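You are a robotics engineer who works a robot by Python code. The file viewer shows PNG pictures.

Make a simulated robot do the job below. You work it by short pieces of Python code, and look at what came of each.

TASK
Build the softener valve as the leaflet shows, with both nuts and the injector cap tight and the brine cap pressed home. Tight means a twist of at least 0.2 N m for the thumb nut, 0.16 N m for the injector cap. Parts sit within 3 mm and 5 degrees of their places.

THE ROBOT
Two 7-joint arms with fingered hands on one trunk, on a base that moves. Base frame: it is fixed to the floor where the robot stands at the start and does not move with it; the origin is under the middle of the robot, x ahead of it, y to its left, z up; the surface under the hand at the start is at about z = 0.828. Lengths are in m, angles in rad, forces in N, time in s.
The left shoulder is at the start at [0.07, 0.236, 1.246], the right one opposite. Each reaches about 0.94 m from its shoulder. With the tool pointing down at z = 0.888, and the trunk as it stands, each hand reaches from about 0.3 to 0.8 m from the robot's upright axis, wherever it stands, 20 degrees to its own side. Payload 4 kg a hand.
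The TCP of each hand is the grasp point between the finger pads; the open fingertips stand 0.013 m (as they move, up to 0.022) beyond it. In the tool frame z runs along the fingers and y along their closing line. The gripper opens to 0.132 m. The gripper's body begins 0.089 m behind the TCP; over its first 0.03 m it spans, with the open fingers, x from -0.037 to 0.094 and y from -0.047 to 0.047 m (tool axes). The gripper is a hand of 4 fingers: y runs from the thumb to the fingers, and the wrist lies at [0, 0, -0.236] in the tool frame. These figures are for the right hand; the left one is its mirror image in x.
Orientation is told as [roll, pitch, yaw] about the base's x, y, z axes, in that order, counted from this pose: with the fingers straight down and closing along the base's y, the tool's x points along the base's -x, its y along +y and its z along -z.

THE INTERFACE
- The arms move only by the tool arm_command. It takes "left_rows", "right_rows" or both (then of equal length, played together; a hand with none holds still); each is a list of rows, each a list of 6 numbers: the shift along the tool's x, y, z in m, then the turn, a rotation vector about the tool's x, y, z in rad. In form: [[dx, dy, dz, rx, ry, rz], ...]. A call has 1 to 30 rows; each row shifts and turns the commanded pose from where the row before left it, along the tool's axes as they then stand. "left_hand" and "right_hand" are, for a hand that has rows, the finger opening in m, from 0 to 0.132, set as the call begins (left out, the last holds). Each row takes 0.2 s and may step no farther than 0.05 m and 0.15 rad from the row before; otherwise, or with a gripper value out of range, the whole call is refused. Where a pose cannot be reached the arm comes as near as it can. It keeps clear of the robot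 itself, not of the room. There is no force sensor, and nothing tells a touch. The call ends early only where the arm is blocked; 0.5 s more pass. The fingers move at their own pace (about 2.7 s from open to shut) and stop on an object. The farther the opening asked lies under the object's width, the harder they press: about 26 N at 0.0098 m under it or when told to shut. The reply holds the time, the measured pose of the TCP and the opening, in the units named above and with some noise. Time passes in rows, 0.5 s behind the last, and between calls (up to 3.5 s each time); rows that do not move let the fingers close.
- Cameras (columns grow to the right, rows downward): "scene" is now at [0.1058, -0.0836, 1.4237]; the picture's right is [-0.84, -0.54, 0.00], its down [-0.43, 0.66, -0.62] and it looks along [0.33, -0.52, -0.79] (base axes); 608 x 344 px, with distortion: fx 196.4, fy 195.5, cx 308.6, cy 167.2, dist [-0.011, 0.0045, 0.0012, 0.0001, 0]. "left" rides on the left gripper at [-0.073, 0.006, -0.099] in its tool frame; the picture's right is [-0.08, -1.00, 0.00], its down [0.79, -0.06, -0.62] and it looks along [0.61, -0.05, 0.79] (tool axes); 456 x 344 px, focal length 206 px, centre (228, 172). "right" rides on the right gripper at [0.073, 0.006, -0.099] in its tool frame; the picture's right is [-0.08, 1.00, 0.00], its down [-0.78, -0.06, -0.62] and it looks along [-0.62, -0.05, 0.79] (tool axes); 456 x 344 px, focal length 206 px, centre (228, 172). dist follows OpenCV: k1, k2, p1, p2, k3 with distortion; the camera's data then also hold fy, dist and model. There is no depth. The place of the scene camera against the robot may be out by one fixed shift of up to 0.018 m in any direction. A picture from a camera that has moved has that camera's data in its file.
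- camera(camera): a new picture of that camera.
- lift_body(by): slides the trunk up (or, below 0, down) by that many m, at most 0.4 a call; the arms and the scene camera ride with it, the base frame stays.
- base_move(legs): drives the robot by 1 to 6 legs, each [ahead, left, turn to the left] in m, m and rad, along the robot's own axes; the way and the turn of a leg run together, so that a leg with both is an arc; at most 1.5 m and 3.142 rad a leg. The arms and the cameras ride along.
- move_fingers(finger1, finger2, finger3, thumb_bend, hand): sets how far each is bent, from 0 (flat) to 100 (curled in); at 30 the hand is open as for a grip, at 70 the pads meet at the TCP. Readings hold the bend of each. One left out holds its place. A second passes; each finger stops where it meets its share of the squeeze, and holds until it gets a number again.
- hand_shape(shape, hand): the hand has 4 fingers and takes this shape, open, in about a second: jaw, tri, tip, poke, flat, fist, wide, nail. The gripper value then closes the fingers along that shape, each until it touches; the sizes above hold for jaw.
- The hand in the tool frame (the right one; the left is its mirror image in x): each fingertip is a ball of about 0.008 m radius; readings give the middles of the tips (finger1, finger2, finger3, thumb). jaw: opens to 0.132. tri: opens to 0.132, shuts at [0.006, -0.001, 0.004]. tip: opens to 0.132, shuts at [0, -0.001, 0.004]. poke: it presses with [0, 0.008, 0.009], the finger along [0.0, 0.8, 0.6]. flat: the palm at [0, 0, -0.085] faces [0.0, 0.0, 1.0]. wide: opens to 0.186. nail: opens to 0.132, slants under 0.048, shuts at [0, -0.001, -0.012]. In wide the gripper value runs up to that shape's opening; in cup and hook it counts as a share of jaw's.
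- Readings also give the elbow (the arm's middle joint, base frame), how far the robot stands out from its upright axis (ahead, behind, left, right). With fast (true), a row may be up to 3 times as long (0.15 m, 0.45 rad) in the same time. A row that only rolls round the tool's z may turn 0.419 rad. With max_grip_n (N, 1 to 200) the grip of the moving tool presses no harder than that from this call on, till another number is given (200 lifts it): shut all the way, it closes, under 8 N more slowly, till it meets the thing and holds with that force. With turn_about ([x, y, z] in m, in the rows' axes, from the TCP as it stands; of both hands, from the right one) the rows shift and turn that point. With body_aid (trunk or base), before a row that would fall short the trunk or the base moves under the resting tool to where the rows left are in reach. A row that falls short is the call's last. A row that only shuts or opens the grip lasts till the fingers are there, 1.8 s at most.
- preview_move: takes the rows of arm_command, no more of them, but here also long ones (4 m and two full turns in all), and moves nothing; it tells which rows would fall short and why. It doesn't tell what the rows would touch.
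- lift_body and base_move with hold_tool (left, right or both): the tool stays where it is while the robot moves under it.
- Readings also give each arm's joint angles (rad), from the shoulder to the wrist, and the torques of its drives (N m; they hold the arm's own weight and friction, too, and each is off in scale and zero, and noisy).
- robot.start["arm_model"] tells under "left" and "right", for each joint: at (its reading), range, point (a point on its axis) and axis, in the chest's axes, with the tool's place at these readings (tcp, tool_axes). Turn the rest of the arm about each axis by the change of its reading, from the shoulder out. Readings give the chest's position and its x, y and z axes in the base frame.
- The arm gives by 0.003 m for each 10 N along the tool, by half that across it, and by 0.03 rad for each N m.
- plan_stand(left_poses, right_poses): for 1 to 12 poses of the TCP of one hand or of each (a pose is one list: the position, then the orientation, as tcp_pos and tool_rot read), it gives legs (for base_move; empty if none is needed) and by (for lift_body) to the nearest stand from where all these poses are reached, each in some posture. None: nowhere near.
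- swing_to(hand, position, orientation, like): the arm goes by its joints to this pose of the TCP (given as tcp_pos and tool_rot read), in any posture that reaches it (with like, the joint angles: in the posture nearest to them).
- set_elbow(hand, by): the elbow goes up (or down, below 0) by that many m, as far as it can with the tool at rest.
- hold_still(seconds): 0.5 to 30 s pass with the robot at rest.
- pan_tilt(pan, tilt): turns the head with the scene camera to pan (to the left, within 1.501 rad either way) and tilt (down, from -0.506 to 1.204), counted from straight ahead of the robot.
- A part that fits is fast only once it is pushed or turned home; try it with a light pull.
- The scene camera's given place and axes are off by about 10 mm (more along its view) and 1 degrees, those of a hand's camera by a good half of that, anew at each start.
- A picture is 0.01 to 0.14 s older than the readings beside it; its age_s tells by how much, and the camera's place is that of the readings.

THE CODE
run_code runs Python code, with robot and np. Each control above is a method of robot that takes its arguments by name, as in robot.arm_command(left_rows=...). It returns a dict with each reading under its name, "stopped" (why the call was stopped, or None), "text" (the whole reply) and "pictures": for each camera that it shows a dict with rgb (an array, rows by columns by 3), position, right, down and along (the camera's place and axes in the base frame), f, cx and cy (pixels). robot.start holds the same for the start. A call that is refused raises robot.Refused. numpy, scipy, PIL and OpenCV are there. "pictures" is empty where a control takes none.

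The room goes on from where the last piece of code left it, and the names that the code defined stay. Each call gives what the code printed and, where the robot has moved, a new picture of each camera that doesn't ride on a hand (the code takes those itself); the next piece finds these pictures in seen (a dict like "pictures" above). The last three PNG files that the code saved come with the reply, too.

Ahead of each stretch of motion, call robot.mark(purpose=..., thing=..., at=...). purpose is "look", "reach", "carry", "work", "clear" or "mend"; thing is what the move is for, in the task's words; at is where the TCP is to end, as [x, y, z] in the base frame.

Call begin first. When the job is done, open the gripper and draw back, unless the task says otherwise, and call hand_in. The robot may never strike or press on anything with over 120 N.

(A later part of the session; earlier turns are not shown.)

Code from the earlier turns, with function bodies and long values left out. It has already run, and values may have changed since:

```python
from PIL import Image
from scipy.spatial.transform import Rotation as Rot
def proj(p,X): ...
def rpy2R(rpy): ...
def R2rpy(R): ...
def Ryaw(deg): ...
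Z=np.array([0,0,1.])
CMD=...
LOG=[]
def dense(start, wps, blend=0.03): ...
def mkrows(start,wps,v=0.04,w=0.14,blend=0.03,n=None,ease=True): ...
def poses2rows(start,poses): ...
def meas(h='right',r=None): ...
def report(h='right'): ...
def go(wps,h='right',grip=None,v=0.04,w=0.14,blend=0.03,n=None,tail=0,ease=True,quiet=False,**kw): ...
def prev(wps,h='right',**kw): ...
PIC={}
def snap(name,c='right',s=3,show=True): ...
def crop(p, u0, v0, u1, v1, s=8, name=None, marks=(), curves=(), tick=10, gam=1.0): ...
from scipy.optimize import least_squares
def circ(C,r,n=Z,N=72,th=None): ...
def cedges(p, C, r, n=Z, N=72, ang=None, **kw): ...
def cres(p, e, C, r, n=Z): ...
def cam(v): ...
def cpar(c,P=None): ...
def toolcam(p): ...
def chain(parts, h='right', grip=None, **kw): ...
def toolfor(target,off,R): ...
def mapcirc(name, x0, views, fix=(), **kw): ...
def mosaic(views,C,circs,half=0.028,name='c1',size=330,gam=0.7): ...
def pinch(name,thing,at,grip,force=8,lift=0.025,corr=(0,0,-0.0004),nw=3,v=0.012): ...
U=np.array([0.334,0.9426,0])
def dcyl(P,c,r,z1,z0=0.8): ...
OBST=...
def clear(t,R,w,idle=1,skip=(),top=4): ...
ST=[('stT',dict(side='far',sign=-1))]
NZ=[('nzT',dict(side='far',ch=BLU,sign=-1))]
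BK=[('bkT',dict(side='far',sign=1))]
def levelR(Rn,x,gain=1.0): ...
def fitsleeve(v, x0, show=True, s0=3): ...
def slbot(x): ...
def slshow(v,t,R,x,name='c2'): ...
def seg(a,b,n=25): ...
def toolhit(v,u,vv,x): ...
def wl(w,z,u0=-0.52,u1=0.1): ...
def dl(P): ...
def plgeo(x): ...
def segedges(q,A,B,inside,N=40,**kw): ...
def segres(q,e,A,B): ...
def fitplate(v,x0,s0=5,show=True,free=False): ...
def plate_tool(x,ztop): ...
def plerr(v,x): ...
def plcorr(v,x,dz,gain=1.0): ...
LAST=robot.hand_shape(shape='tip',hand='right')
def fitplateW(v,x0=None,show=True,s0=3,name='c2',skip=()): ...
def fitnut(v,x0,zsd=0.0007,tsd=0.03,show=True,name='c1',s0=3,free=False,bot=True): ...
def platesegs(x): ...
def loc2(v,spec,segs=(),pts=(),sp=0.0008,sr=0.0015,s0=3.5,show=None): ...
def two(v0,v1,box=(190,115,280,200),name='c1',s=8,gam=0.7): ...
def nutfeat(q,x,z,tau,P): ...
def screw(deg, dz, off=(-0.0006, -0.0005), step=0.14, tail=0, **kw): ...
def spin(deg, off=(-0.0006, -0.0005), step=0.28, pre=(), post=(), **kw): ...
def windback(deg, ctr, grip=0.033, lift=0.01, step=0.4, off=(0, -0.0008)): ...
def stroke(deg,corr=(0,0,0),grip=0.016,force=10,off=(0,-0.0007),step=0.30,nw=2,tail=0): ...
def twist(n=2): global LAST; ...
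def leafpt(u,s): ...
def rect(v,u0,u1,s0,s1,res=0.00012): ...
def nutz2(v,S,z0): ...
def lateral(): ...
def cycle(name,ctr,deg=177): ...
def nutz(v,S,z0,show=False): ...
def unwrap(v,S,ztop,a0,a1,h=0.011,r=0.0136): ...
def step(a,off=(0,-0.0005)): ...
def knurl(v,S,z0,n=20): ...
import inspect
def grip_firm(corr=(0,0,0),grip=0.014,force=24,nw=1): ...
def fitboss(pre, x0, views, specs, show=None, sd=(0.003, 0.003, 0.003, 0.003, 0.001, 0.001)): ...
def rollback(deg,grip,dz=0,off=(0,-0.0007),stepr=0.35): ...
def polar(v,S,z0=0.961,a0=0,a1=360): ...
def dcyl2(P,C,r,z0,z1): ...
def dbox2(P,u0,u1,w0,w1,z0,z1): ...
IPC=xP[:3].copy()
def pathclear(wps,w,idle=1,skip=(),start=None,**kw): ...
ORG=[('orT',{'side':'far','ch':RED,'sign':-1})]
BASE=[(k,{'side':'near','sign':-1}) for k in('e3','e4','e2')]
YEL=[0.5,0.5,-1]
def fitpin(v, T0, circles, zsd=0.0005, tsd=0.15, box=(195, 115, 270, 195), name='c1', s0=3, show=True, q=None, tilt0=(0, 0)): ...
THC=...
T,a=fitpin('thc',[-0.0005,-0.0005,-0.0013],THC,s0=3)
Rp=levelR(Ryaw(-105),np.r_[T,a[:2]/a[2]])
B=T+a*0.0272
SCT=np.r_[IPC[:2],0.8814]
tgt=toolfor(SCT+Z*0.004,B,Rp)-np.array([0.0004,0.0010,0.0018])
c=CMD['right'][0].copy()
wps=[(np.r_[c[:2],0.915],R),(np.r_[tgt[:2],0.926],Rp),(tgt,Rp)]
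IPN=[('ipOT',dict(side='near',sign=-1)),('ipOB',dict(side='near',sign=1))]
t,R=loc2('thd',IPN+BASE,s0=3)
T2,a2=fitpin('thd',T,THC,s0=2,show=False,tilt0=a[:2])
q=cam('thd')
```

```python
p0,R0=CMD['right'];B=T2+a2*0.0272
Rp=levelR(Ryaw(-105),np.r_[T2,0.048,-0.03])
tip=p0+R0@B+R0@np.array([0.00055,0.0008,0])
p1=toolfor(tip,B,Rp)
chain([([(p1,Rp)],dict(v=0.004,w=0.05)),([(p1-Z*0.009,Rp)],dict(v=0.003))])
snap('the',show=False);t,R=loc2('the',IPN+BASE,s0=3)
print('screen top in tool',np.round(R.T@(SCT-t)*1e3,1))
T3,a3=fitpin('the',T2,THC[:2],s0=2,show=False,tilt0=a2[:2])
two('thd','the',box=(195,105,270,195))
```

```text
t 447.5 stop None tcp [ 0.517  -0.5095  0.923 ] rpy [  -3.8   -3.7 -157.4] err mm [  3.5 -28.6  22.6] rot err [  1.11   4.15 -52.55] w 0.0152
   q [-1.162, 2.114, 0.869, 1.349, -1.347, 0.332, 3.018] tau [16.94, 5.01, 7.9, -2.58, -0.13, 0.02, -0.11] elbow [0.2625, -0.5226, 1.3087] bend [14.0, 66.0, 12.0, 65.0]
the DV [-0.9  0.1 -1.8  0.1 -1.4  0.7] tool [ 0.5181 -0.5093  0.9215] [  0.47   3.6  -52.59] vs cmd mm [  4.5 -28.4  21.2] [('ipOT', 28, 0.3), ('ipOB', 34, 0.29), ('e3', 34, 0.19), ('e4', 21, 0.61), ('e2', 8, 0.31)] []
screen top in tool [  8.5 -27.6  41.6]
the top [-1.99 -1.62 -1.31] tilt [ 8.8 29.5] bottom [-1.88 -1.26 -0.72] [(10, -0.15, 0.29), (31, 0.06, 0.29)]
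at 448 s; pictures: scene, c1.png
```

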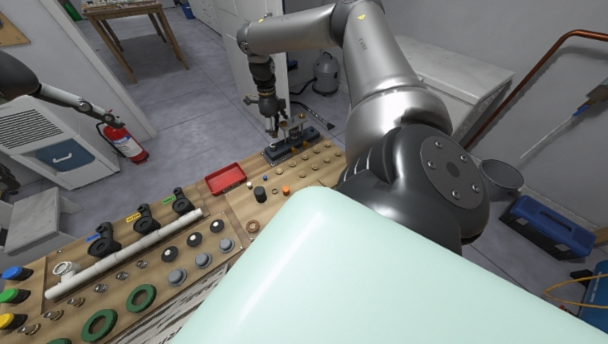

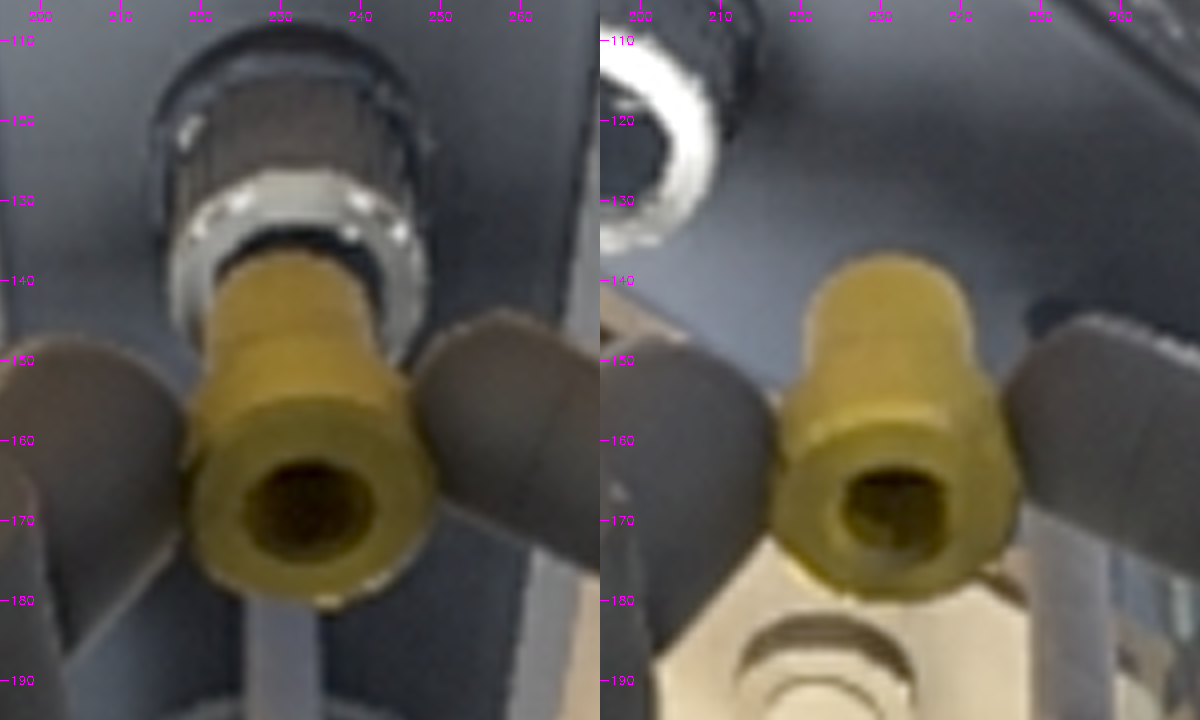

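```python
print(LAST['text'])
for h,p,R_,r in LOG[-3:]: print(r['t'],p,np.round(np.degrees(R2rpy(R_)),2),r['right_tcp_pos'],r['right_joint angles'])
cur=[p0,R0]
r1,ps1=mkrows(cur,[(p1,Rp)],v=0.004,w=0.05);r2,ps2=mkrows(list(ps1[-1]),[(p1-Z*0.009,Rp)],v=0.003)
print(np.round(r1,4));print(np.round(r2,4))
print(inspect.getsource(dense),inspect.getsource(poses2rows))
snap('thf',show=True)
```

```text
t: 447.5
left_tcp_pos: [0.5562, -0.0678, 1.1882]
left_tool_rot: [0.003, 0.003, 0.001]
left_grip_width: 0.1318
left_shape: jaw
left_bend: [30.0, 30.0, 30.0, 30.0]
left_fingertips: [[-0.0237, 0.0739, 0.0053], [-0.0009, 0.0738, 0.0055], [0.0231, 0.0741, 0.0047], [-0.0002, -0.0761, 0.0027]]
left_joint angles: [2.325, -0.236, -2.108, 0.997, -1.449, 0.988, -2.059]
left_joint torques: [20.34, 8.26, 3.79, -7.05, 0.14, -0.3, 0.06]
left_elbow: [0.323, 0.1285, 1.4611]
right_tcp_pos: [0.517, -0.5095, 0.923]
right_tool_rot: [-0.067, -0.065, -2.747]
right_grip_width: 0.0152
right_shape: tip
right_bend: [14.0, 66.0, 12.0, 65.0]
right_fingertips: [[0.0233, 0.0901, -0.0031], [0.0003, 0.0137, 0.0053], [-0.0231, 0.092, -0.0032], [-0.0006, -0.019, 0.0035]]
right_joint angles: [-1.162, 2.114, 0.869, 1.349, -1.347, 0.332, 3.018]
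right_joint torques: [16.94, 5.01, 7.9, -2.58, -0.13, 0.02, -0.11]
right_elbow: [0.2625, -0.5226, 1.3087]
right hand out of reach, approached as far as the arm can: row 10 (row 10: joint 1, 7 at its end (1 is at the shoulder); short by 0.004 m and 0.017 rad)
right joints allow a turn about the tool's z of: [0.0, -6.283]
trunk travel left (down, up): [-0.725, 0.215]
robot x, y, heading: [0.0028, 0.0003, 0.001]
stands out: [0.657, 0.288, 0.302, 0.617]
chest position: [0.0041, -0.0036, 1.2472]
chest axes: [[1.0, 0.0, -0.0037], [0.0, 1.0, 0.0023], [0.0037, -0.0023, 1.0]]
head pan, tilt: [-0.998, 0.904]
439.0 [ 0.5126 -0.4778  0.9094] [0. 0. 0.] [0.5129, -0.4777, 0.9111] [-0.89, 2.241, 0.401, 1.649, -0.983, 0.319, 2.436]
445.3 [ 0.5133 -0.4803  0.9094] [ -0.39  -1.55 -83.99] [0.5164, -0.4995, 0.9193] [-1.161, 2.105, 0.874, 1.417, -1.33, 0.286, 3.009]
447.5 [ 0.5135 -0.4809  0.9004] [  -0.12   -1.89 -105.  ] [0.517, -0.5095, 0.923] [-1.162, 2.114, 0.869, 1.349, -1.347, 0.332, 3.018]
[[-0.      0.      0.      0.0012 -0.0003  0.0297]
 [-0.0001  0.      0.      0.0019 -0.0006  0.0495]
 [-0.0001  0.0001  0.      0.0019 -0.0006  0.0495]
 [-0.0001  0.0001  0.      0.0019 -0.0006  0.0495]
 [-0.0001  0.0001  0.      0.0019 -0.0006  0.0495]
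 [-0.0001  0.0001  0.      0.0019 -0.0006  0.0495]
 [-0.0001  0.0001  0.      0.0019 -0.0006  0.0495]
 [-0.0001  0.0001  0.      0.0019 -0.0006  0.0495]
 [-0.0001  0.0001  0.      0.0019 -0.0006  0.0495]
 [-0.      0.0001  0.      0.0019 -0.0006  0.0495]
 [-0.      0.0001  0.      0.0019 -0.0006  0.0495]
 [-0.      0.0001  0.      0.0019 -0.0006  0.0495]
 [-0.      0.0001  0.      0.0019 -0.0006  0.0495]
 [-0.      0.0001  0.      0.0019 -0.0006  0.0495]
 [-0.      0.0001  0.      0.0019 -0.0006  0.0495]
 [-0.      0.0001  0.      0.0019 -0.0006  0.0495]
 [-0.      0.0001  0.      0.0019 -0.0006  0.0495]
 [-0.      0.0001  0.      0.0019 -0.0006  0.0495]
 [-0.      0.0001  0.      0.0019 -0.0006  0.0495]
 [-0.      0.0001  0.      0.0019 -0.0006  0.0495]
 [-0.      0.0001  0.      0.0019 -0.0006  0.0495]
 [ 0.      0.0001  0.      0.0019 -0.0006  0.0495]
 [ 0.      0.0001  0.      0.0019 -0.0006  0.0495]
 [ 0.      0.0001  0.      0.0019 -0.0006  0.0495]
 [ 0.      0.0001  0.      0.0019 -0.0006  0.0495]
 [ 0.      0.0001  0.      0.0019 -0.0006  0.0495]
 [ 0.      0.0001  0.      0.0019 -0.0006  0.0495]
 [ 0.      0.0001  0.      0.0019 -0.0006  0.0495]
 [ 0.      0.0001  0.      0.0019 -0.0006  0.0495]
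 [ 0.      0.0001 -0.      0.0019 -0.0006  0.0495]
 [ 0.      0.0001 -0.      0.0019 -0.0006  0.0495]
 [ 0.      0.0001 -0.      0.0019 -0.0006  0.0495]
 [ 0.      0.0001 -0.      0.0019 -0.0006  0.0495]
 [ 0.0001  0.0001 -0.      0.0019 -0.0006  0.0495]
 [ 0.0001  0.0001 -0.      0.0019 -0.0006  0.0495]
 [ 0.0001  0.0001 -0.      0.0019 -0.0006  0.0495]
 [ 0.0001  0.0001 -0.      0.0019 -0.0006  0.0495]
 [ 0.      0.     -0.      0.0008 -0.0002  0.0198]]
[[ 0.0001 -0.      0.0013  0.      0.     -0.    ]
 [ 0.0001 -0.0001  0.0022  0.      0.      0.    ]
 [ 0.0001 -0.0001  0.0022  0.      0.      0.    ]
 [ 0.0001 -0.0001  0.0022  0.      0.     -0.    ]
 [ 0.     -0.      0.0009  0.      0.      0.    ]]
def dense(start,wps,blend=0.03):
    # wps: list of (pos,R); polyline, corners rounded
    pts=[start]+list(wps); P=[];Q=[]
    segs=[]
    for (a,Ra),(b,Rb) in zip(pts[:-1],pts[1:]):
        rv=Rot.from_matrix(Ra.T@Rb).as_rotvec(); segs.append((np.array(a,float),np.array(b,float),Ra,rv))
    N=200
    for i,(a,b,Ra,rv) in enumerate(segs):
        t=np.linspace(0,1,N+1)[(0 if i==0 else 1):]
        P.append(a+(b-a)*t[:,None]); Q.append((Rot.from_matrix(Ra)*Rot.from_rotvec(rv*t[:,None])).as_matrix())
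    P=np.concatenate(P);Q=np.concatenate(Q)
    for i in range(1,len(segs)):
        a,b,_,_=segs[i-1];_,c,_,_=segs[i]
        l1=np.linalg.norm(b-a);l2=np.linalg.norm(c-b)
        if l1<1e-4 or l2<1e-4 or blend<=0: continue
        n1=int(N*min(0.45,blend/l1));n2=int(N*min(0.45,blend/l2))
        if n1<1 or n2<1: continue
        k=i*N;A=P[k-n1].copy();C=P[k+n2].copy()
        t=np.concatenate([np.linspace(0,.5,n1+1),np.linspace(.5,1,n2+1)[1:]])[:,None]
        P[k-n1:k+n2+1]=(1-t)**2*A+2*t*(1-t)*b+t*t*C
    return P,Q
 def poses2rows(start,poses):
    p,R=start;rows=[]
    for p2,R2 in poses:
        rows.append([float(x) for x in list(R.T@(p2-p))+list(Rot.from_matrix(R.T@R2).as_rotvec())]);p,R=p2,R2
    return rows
at 448 s; pictures: thf.png
```

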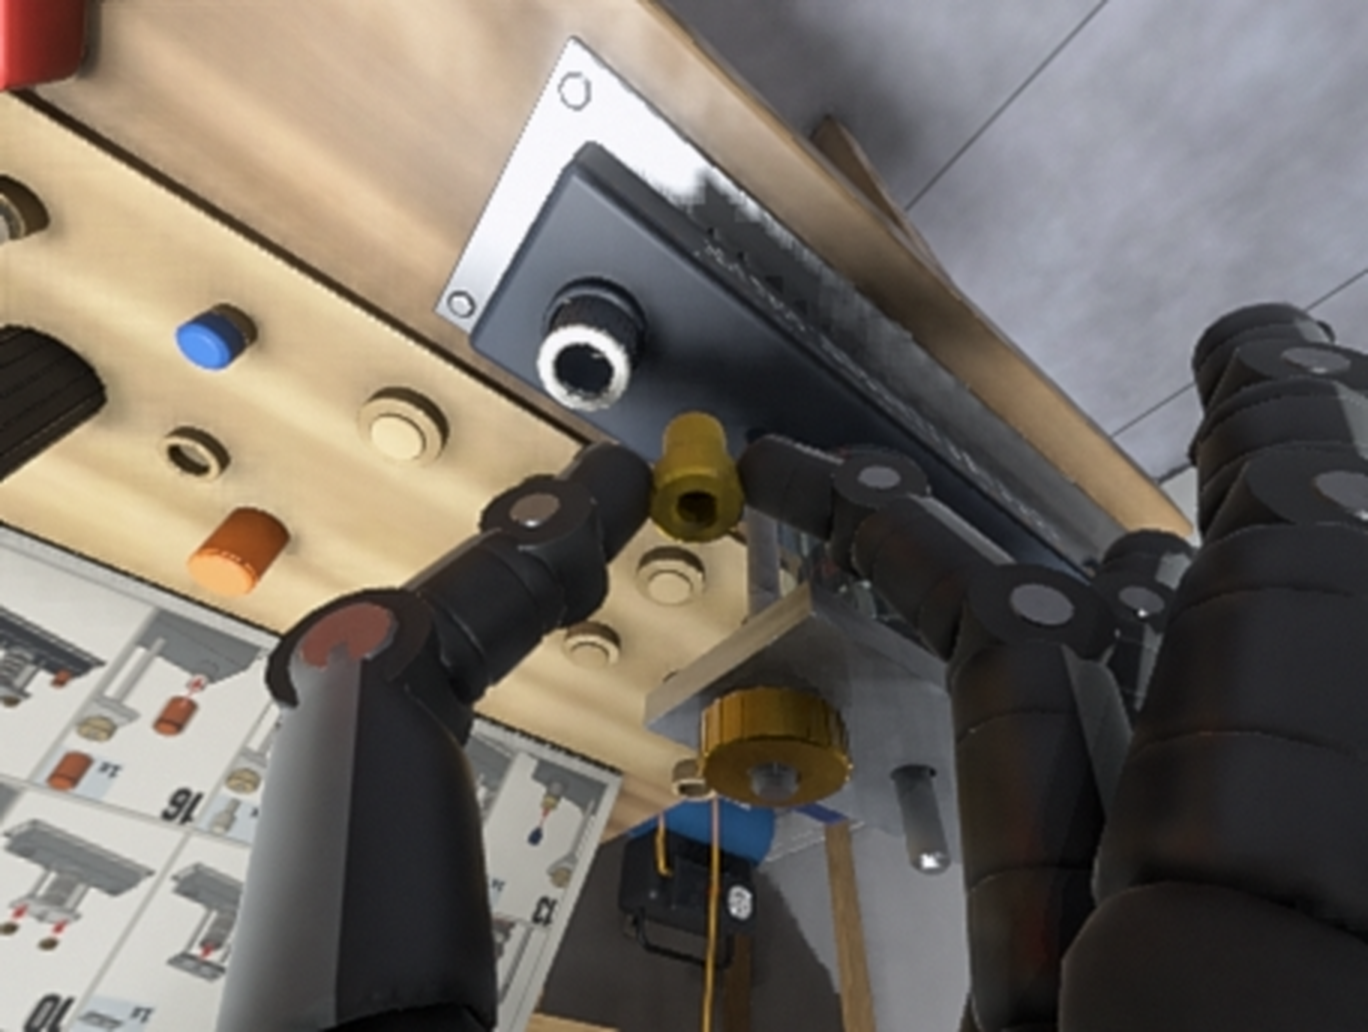

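```python
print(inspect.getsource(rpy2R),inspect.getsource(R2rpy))
R0=np.diag([-1.,1.,-1.])
print(np.round(Ryaw(-105),3),np.degrees(R2rpy(Ryaw(-105))))
import types
used=set()
def names(co):
    s=set(co.co_names)
    for k in co.co_consts:
        if isinstance(k,types.CodeType): s|=names(k)
    return s
for k,f in list(globals().items()):
    if isinstance(f,types.FunctionType) and f.__globals__ is globals():
        import dis
        def gl(co):
            s={i.argval for i in dis.get_instructions(co) if i.opname=='LOAD_GLOBAL'}
            for k_ in co.co_consts:
                if isinstance(k_,types.CodeType): s|=gl(k_)
            return s
        used|=gl(f.__code__)
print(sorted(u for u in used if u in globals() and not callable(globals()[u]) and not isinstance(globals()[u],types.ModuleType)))
for h,p_,R_,r in LOG[-2:]:
    pm,Rm=meas('right',r);print(r['t'],pm,np.round(np.degrees(r['right_tool_rot']),1),r['right_joint torques'],r['right_bend'],clear(pm+[0,0.001,-0.001],Rm,0.016,13,top=3))
    print([l for l in r['text'].split('\n') if 'reach' in l])
print(robot.preview_move(right_rows=[[0.]*6])['text'])
pm,Rm=meas();print([np.round(pm+Rm@np.array(f),4) for f in LAST['right_fingertips']])
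```

```text
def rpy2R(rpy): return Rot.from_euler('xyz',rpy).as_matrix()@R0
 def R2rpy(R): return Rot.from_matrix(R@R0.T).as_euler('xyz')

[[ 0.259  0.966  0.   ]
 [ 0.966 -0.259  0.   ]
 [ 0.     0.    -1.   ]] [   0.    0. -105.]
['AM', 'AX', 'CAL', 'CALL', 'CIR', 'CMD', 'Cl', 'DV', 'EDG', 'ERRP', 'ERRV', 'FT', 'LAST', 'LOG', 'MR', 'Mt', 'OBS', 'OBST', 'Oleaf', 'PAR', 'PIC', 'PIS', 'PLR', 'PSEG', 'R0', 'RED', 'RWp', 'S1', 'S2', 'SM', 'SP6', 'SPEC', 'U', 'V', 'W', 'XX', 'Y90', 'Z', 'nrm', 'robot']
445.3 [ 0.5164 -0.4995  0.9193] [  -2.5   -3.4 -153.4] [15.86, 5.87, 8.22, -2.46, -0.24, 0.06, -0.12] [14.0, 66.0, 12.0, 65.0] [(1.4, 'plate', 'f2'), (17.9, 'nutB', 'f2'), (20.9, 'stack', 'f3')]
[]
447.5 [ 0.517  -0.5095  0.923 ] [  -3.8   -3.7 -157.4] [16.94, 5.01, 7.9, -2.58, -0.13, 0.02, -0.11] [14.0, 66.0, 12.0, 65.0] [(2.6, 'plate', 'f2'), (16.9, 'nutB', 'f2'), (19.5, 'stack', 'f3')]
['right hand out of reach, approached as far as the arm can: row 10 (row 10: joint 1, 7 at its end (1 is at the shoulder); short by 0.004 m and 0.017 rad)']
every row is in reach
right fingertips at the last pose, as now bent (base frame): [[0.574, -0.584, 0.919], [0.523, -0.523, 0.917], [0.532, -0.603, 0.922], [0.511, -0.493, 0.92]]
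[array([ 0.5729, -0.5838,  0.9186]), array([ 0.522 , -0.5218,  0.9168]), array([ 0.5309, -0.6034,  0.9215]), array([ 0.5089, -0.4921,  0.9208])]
at 448 s; pictures: scene
```

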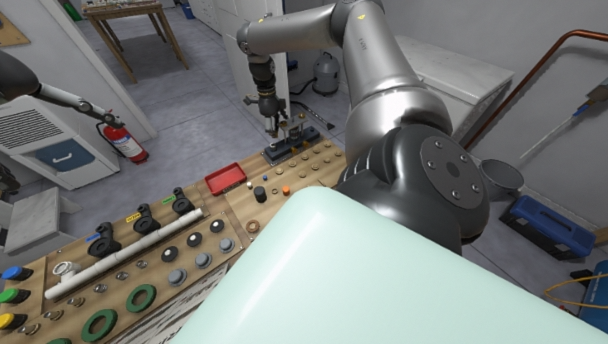

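```python
import re,json
def ptips(rows):
    txt=robot.preview_move(right_rows=rows)['text'];m=re.search(r'\(base frame\): (\[\[.*\]\])',txt);return np.array(json.loads(m.group(1))),txt.split('\n')[0]
def resync():
    obs=[]
    for d in([0,0,0],[0,0,-0.1],[0,0,-0.2],[0.1,0,-0.1],[-0.1,0,-0.1],[0,-0.1,-0.1],[0,0.1,-0.1],[0.05,-0.12,-0.03],[-0.06,-0.08,-0.15]):
        rot=[0,0,-0.5]
        P,txt=ptips([[float(v) for v in d]+[0.,0.,0.],[0.,0.,0.]+rot]);obs.append((np.array(d,float),P,txt))
    pm,Rm=meas();F=np.array(LAST['right_fingertips']);Rr=Rot.from_rotvec([0,0,-0.5]).as_matrix()
    def f(x):
        R=Rot.from_rotvec(x[3:6]).as_matrix()@Rm;return np.concatenate([(x[:3]+R@d+(F+x[6:].reshape(4,3))@(R@Rr).T-P).ravel() for d,P,txt in obs]+[x[6:]])
    r=least_squares(f,np.r_[pm,np.zeros(15)]);R=Rot.from_rotvec(r.x[3:6]).as_matrix()@Rm
    print('resync',r.x[:3],np.round(np.degrees(R2rpy(R)),2),'rms mm',round(float(np.sqrt(np.mean(r.fun**2))*1e3),2),set(o[2][:40] for o in obs))
    return r.x[:3],R
pc,Rc=resync();print(meas()[0],np.degrees(LAST['right_tool_rot']))
```

```text
resync [ 0.518  -0.51    0.9232] [  -3.86   -3.71 -157.28] rms mm 0.31 {'right hand would fall short: row 1, 2 (r', 'every row is in reach'}
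[ 0.517  -0.5095  0.923 ] [  -3.8388   -3.7242 -157.3915]
at 448 s; pictures: scene
```

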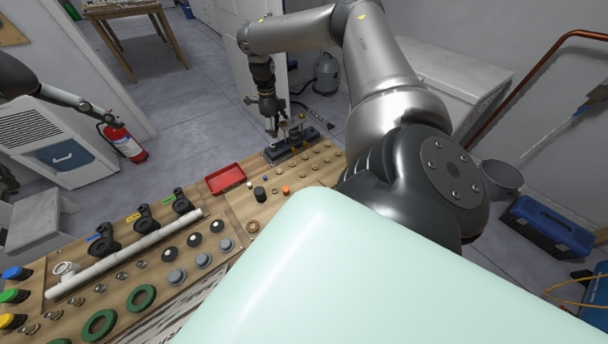

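```python
def rpy2R(rpy,_R0=np.diag([-1.,1.,-1.])): return Rot.from_euler('xyz',rpy).as_matrix()@_R0
def R2rpy(R,_R0=np.diag([-1.,1.,-1.])): return Rot.from_matrix(R@_R0.T).as_euler('xyz')
def send(rows,poses,h='right',grip=None,quiet=False,maxturn=None,**kw):
    global LAST
    tot=np.degrees(sum(np.linalg.norm(r[3:]) for r in rows));way=sum(np.linalg.norm(r[:3]) for r in rows)
    if tot>(maxturn or 30): raise RuntimeError('rows turn by %.0f deg, more than allowed'%tot)
    i=0
    while i<len(rows):
        a={h+'_rows':rows[i:i+30]}
        if grip is not None and i==0: a[h+'_hand']=float(grip)
        r=robot.arm_command(**a,**kw); LAST=r
        j=min(i+30,len(rows))-1; CMD[h]=[poses[j][0].copy(),poses[j][1].copy()]
        LOG.append((h,CMD[h][0].copy(),CMD[h][1].copy(),{k:v for k,v in r.items() if k!='pictures'}))
        if r['stopped'] or 'out of reach' in r['text']:
            print(r['text']); raise RuntimeError('STOPPED or short')
        i+=30
    if not quiet: report(h)
    return r
CMD['right']=[pc.copy(),Rc.copy()]
Th,ah=fitpin('thf',T2,THC,s0=2,show=False,tilt0=a2[:2])
Rp=levelR(Ryaw(-105),np.r_[T2,0.048,-0.03]);B=T2+a2*0.0272
tgt=toolfor(SCT+Z*0.004,B,Rp)-np.array([0.0004,0.0006,0.0006])
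Rmid=Rot.from_rotvec([0,0,np.radians(14)]).as_matrix()@Rc
wps=[(pc+np.r_[U[:2]*0.014,0],Rmid),(np.r_[tgt[:2],0.919],Rp),(tgt,Rp)]
print(tgt,np.degrees(R2rpy(Rp)),pathclear(wps,0.016,13,skip=('throat',),blend=0.008))
prev(wps)
```

```text
thf top [-0.26 -1.09 -1.36] tilt [-3.1 -0. ] bottom [-1.7  -1.11 25.1 ] [(11, 0.06, 0.15), (24, -0.03, 0.22), (28, 0.01, 0.18)]
[ 0.5125 -0.4775  0.9106] [   1.7174   -2.7454 -105.0412] [('plate', (4.1, 'f2', [0.519, -0.508, 0.923])), ('inj', (16.2, 'th', [0.512, -0.477, 0.911])), ('nutB', (19.0, 'f2', [0.519, -0.508, 0.923])), ('stud2', (21.5, 'f2', [0.519, -0.508, 0.923]))]
5 every row is in reach
right fingertips at the last pose, as now bent (base frame): [[0.605, -0.478, 0.915], [0.526, -0.481, 0.906], [0.594, -0.523, 0.917], [0.495, -0.473, 0.906]]
at 448 s; pictures: scene
```

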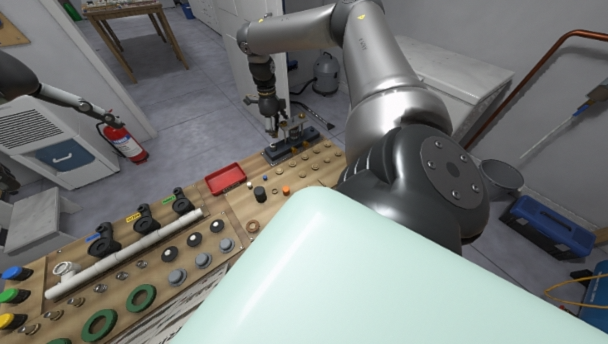

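```python
robot.mark(purpose='mend',thing='injector throat',at=[float(v) for v in tgt])
go(wps,v=0.012,w=0.14,blend=0.008,maxturn=60)
snap('thg',show=False)
t,R=loc2('thg',IPN+BASE,s0=3)
print('screen top in tool',np.round(R.T@(SCT-t)*1e3,1),'port',np.round(R.T@(IPC-t)*1e3,1))
T3,a3=fitpin('thg',T2,THC,s0=2,show=False,tilt0=a2[:2])
q=cam('thg')
Image.fromarray(np.hstack([crop(PIC['thd'],195,100,270,195,9,gam=0.7),crop(PIC['thg'],195,100,270,195,9,gam=0.7,curves=[proj(q,circ(*cpar('ipOT'),N=36)),proj(q,circ(SCT,0.011,N=36)),proj(q,circ(SCT,0.0072,N=36))])])).save('c1.png')
```

```text
t 449.7 stop None tcp [ 0.5135 -0.4774  0.9107] rpy [   1.8   -2.6 -105.1] err mm [1.  0.1 0.1] rot err [ 0.15 -0.1  -0.04] w 0.0149
   q [-0.932, 2.152, 0.531, 1.66, -1.068, 0.234, 2.4] tau [15.76, 8.16, 7.81, -3.07, -0.06, -0.03, -0.04] elbow [0.2473, -0.5182, 1.3465] bend [14.0, 66.0, 12.0, 65.0]
thg DV [-1.3 -0.6 -0.5  0.8 -0.8 -2.2] tool [ 0.5135 -0.4774  0.9089] [   1.91   -2.55 -105.18] vs cmd mm [ 1.   0.1 -1.6] [('ipOT', 24, 0.21), ('ipOB', 29, 0.12), ('e3', 19, 0.3), ('e4', 20, 0.71)] []
screen top in tool [-0.8 -2.  27.5] port [ 0.1 -2.6 46.7]
thg top [-2.67 -0.81 -1.42] tilt [ 3.1 -0.7] bottom [-1.23 -1.11 25.04] [(34, 0.1, 0.3), (36, -0.1, 0.1), (29, 0.0, 0.1)]
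at 450 s; pictures: scene, c1.png
```

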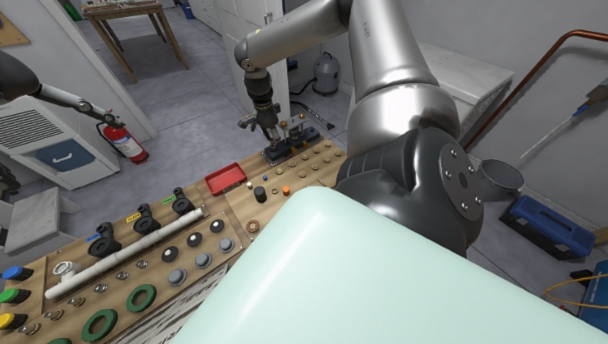

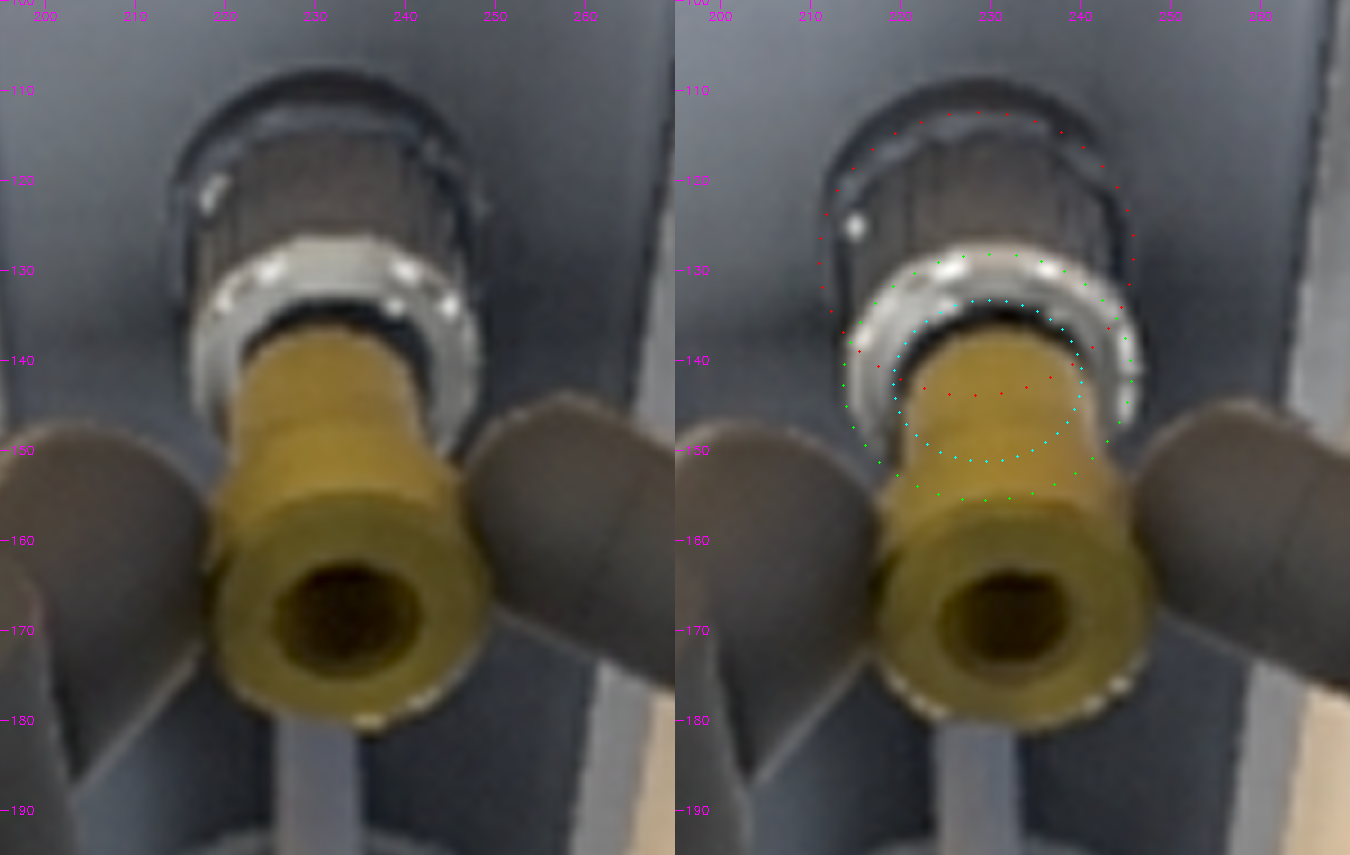

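```python
pa,Ra=CMD['right'];pb=pa+Ra@np.array([0.0003,-0.0005,0])
robot.mark(purpose='carry',thing='injector throat',at=[float(pb[0]),float(pb[1]),0.891])
go([(pb-Z*0.001,Ra),(pb-Z*0.011,Ra)],v=0.003,blend=0)
snap('thh',show=False);t,R=loc2('thh',IPN+BASE,s0=3)
print('screen top in tool',np.round(R.T@(SCT-t)*1e3,1))
T3,a3=fitpin('thh',T3,THC[:2],s0=2,show=False,tilt0=a3[:2],tsd=0.01)
two('thg','thh',box=(195,105,270,195))
```

```text
t 450.9 stop None tcp [ 0.512  -0.4779  0.8999] rpy [   1.7   -2.5 -105.2] err mm [-0.1 -0.8  0.4] rot err [ 0.27 -0.07 -0.15] w 0.015
   q [-0.958, 2.154, 0.529, 1.658, -1.045, 0.222, 2.405] tau [15.41, 8.24, 7.82, -3.0, 0.03, 0.04, -0.11] elbow [0.2516, -0.5161, 1.3452] bend [14.0, 66.0, 12.0, 65.0]
thh DV [-1.1 -0.4 -0.2  0.9 -0.3 -0.7] tool [ 0.5128 -0.4772  0.898 ] [   1.94   -2.43 -105.23] vs cmd mm [ 0.7 -0.1 -1.6] [('ipOT', 29, 0.29), ('ipOB', 31, 0.1), ('e3', 13, 0.11), ('e4', 18, 0.92), ('e2', 11, 0.27)] []
screen top in tool [-1.3 -0.8 16.6]
thh top [-2.39 -0.84 -1.36] tilt [-0.5 -0.2] bottom [-2.4  -0.85 -0.66] [(34, -0.01, 0.2), (33, -0.0, 0.1)]
at 451 s; pictures: scene, c1.png
```

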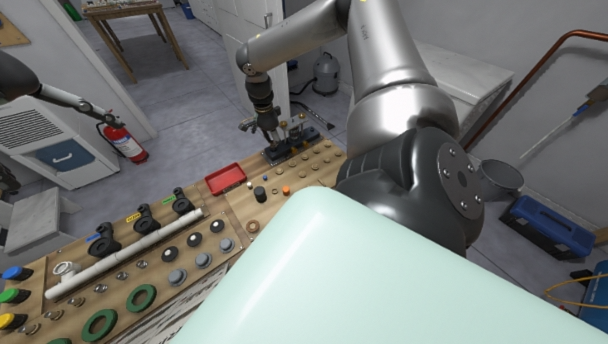

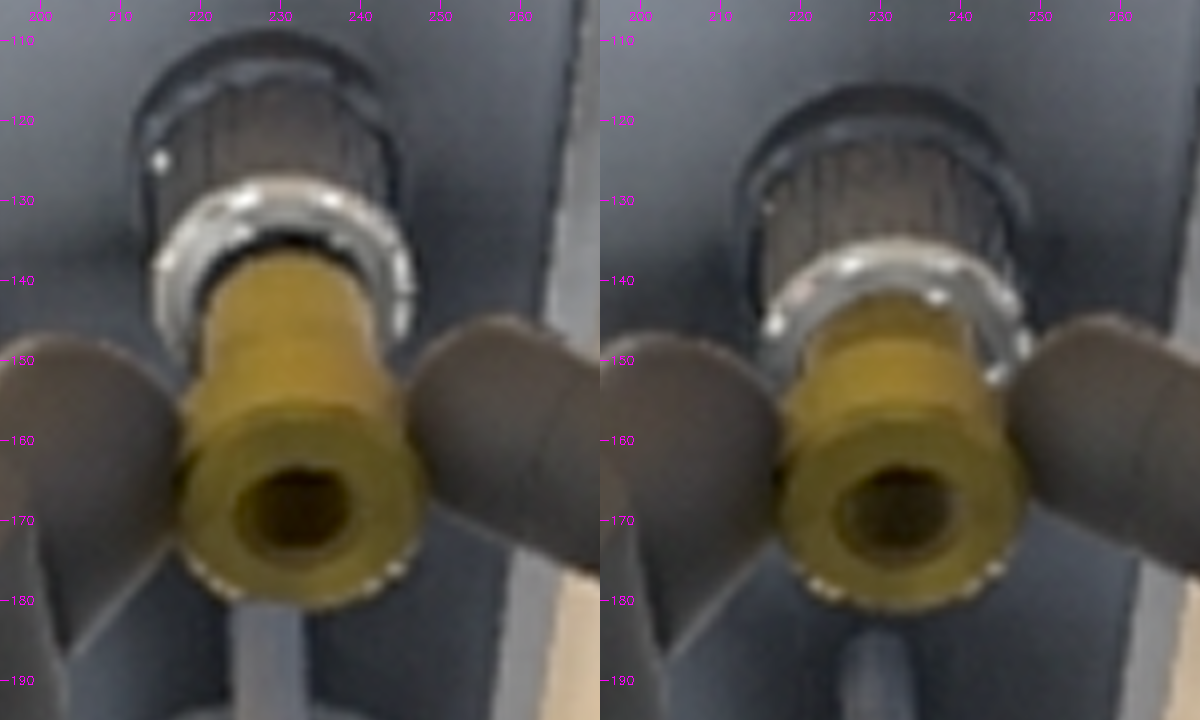

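```python
pa,Ra=CMD['right']
go([(pa-Z*0.0098,Ra)],v=0.004)
snap('thi_',show=False);t,R=loc2('thi_',IPN+BASE,s0=3)
print('screen top in tool',np.round(R.T@(SCT-t)*1e3,1))
T4,a4=fitpin('thi_',T3,THC[:2],s0=2,show=False,tilt0=(0.05,-0.02),tsd=0.05)
print('throat top world',t+R@T4)
two('thh','thi_',box=(195,105,270,195))
```

```text
t 452.2 stop None tcp [ 0.5126 -0.4775  0.8903] rpy [   1.8   -2.5 -105.2] err mm [ 0.5 -0.4  0.6] rot err [ 0.26 -0.13 -0.15] w 0.015
   q [-0.979, 2.154, 0.527, 1.653, -1.026, 0.213, 2.409] tau [14.7, 8.09, 7.83, -3.03, 0.03, 0.1, -0.08] elbow [0.2556, -0.5188, 1.3378] bend [14.0, 66.0, 12.0, 65.0]
thi_ DV [ 0.5  0.6 -0.3  1.1 -0.   2.4] tool [ 0.5125 -0.4771  0.8895] [   1.92   -2.44 -104.96] vs cmd mm [ 0.4 -0.1 -0.2] [('ipOT', 31, 0.18), ('ipOB', 29, 0.08), ('e3', 6, 0.42), ('e4', 17, 0.58), ('e2', 14, 0.56)] []
screen top in tool [-1.6 -0.3  8.2]
thi_ top [-2.64 -0.79 -1.36] tilt [0.1 0.6] bottom [-2.64 -0.79 -0.66] [(34, -0.0, 0.21), (34, 0.0, 0.1)]
throat top world [ 0.511  -0.4794  0.891 ]
at 452 s; pictures: scene, c1.png
```

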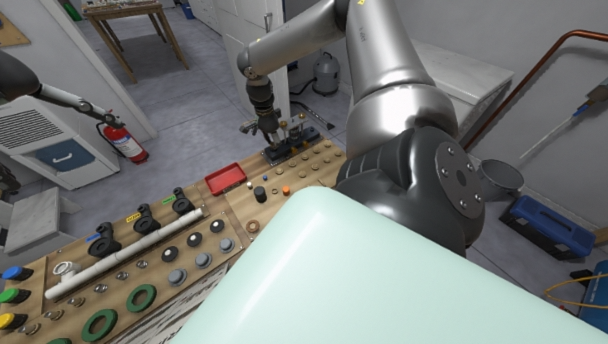

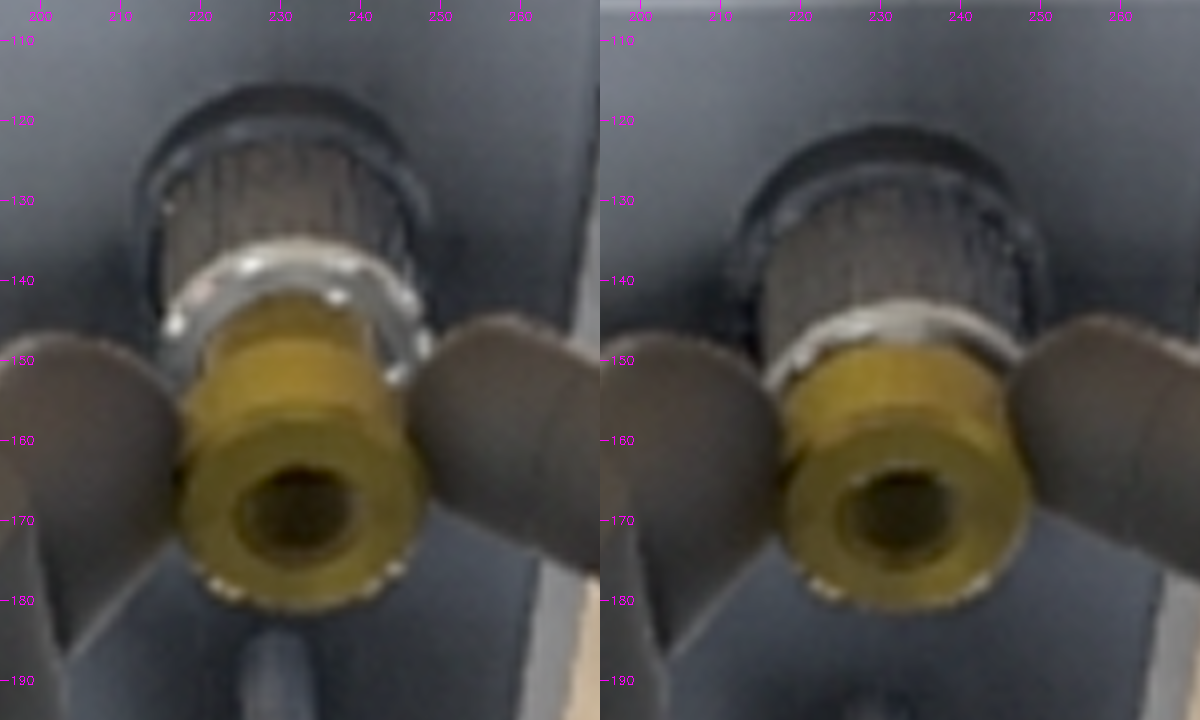

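```python
pa,Ra=CMD['right']
go([(pa-Z*0.003,Ra)],v=0.002)
snap('thj',show=False);t,R=loc2('thj',IPN+BASE,s0=3)
print('screen top in tool',np.round(R.T@(SCT-t)*1e3,1))
T4,a4=fitpin('thj',T3,THC[:2],s0=2,show=False,tilt0=(0.05,-0.02),tsd=0.05)
print('throat top world',t+R@T4)
two('thi_','thj',box=(195,105,270,195))
```

```text
t 453.3 stop None tcp [ 0.5132 -0.4764  0.8884] rpy [   1.8   -2.5 -105.2] err mm [1.1 0.7 1.7] rot err [ 0.26 -0.13 -0.15] w 0.0161
   q [-0.986, 2.157, 0.529, 1.651, -1.021, 0.211, 2.41] tau [14.17, 6.15, 6.89, -1.91, 0.15, 0.01, -0.09] elbow [0.2541, -0.5156, 1.3388] bend [16.0, 67.0, 12.0, 65.0]
thj DV [ 0.  -0.1 -1.1  1.8 -0.9  1.4] tool [ 0.5129 -0.4767  0.8875] [   1.99   -2.43 -105.09] vs cmd mm [0.8 0.3 0.8] [('ipOT', 32, 0.16), ('ipOB', 32, 0.1), ('e4', 21, 1.06), ('e2', 14, 0.89)] []
screen top in tool [-2.2 -0.5  6.2]
thj top [-1.61  0.27 -1.4 ] tilt [-22.3  -8.3] bottom [-1.88  0.17 -0.76] [(27, 0.12, 0.28), (32, -0.14, 0.38)]
throat top world [ 0.5127 -0.4783  0.889 ]
at 453 s; pictures: scene, c1.png
```

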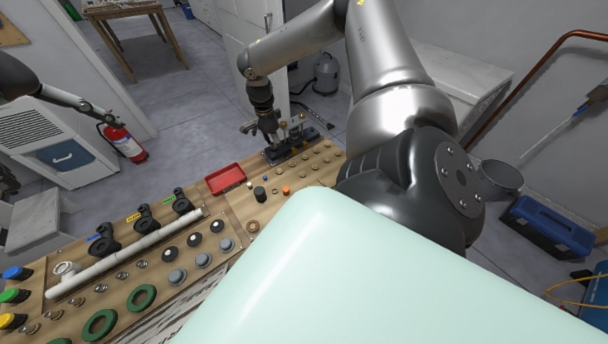

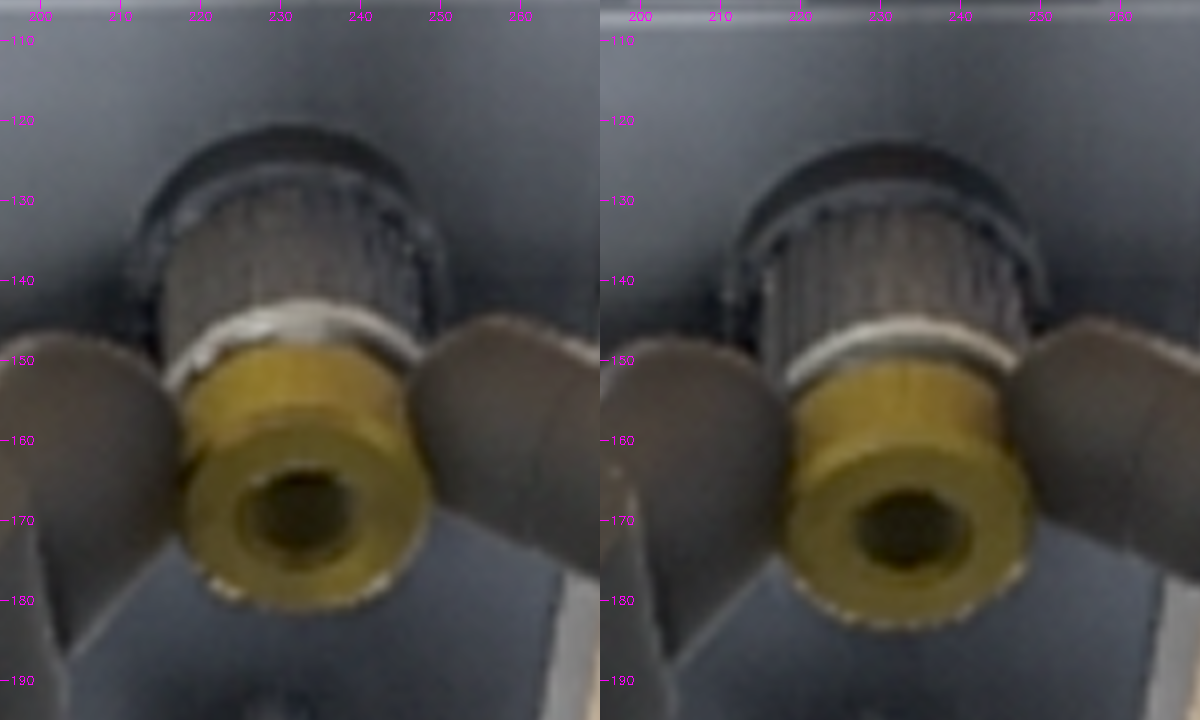

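```python
del OBST['throat'];OBST['inj']=lambda P:np.minimum(dcyl(P,IPC,0.0112,0.8815),dcyl(P,IPC,0.0095,0.8915))
loc2('thf',IPN+BASE+ORG,s0=3)
BLU=[-1,0,1]
xn=mapcirc('nzT',[0.4581,-0.3616,0.8450,0.0068],['sca','scb','tha','thb','thf','z0','nbd','s4a'],side='far',ch=BLU,sign=-1)
Cn=xn[:3].copy()
cs=[circ(Cn,0.0068,N=40),circ(Cn-Z*0.009,0.0068,N=40),circ(np.r_[Cn[:2],0.8335],0.0065,N=40)]
mosaic(['sca','tha','thb','thf','z0','pla','nbd','s4a'],np.r_[Cn[:2],0.838],cs,half=0.016,name='c2')
for yaw in(-100,-105,-110,-115,-120): print(yaw,clear(np.r_[Cn[:2],0.8445],Ryaw(yaw),0.024,1,skip=('nozzle',),top=2),clear(np.r_[Cn[:2],0.8445],Ryaw(yaw),0.010,25,skip=('nozzle',),top=2))
```

```text
thf DV [-0.3 -0.3 -0.7  2.2 -1.3 -1.3] tool [ 0.5185 -0.5094  0.9227] [  -3.86   -3.55 -157.5 ] vs cmd mm [  6.5 -32.3  35.9] [('ipOT', 28, 0.22), ('ipOB', 34, 0.34), ('e3', 34, 0.3), ('e4', 19, 0.61), ('e2', 9, 0.9), ('orT', 34, 0.19)] []
nzT [ 0.4578 -0.3618  0.8446  0.0074] [('sca', 34, 0.31), ('scb', 34, 0.25), ('tha', 34, 0.1), ('thb', 34, 0.25), ('thf', 33, 0.19), ('z0', 34, 0.21), ('s4a', 33, 0.41)]
-100 [(4.6, 'tray', 'f1'), (30.2, 'black', 'th')] [(5.3, 'tray', 'f1'), (31.2, 'black', 'th')]
-105 [(12.1, 'tray', 'f1'), (26.6, 'black', 'th')] [(11.9, 'tray', 'f1'), (27.9, 'black', 'th')]
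-110 [(20.5, 'tray', 'f1'), (23.1, 'black', 'th')] [(18.7, 'tray', 'f1'), (24.7, 'black', 'th')]
-115 [(19.7, 'black', 'th'), (23.6, 'body', 'f3')] [(21.7, 'black', 'th'), (24.7, 'body', 'f3')]
-120 [(15.1, 'body', 'f3'), (16.5, 'black', 'th')] [(18.1, 'body', 'f3'), (18.9, 'black', 'th')]
at 453 s; pictures: c2.png
```

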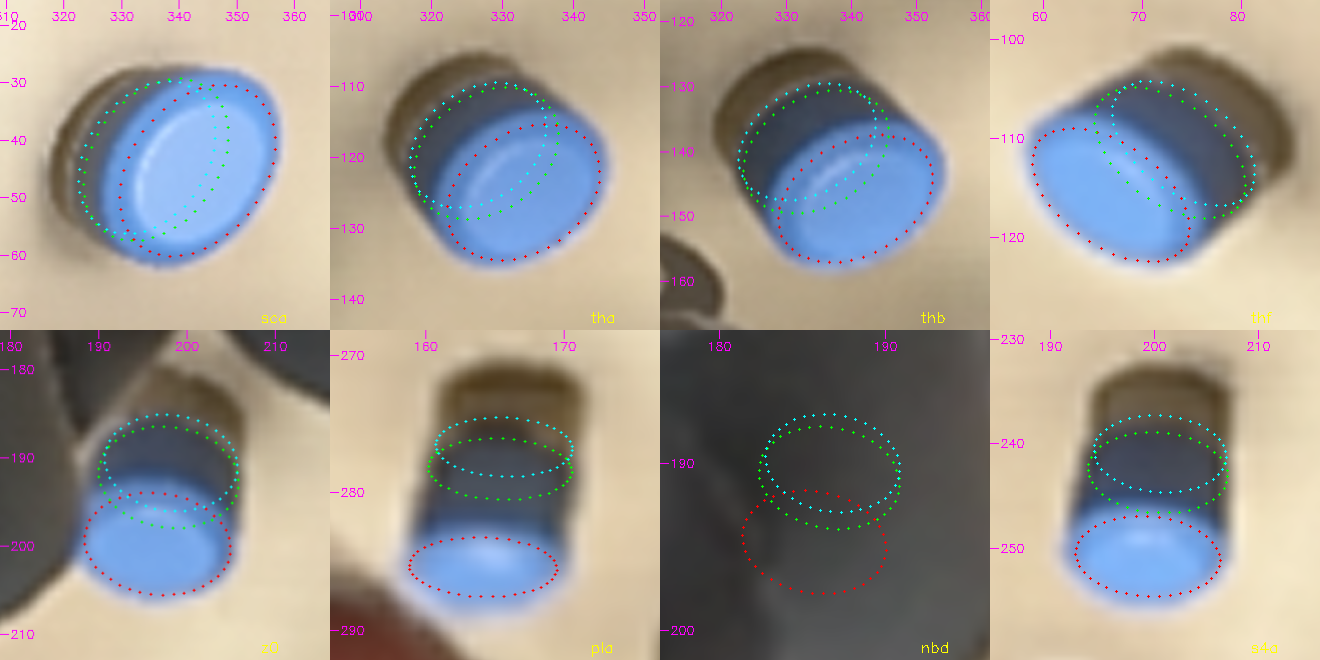

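```python
Cn=np.array([0.4578,-0.3618,0.8454]);Rn=Ryaw(-110)
c=CMD['right'][0].copy();R=CMD['right'][1]
hov=np.r_[Cn[:2]-(Rn@np.array([0,-0.0006,0]))[:2]+[-0.0005,-0.0002],0.8655]
wps=[(np.r_[c[:2],0.922],R),(np.r_[hov[:2],0.905],Rn),(hov,Rn)]
print(pathclear(wps,0.028,1,skip=('inj',),blend=0.02));print(pathclear(wps[1:],0.028,1,start=list(wps[0]),blend=0.02))
robot.mark(purpose='reach',thing='injector nozzle',at=[float(hov[0]),float(hov[1]),0.845])
chain([('wait',1),(wps,dict(v=0.026,blend=0.02))],grip=0.027)
snap('nza',show=True)
spec=NZ+ST+BK+ORG+[(k,{'side':'near','sign':-1}) for k in('e4','e3')]+IPN
t,R=loc2('nza',spec,s0=3,show=(60,0,360,260));print('nozzle in tool',np.round(R.T@(Cn-t)*1e3,1))
```

```text
[('nozzle', (14.1, 'f2', [0.458, -0.362, 0.866])), ('body', (20.8, 'th', [0.512, -0.477, 0.891])), ('nutB', (28.0, 'palm', [0.512, -0.477, 0.891])), ('black', (28.1, 'th', [0.458, -0.362, 0.866]))]
[('nozzle', (14.1, 'f2', [0.458, -0.362, 0.866])), ('inj', (17.2, 'f2', [0.504, -0.459, 0.919])), ('black', (28.1, 'th', [0.458, -0.362, 0.866])), ('tray', (31.9, 'f1', [0.458, -0.362, 0.866]))]
t 456.6 stop None tcp [ 0.4591 -0.3629  0.8671] rpy [  -0.1   -0.1 -109.9] err mm [ 1.2 -0.7  1.6] rot err [-0.07  0.15  0.11] w 0.028
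   q [-1.035, 2.189, 0.599, 1.967, -0.984, 0.086, 2.81] tau [14.85, 4.99, 6.82, -1.3, -0.02, -0.1, -0.14] elbow [0.2697, -0.5081, 1.3359] bend [1.0, 62.0, 2.0, 61.0]
nza DV [ 0.1 -0.7 -0.3  8.  -0.6  1.8] tool [ 0.4595 -0.3611  0.8654] [  -0.17    0.17 -109.67] vs cmd mm [ 1.6  1.1 -0.1] [('nzT', 34, 0.3), ('stT', 33, 0.29), ('bkT', 34, 0.25), ('orT', 15, 0.2), ('e4', 11, 0.51), ('e3', 33, 0.28), ('ipOT', 15, 0.64), ('ipOB', 8, 0.64)] []
nozzle in tool [-1.3 -1.3 20. ]
at 457 s; pictures: scene, nza.png, c1.png
```

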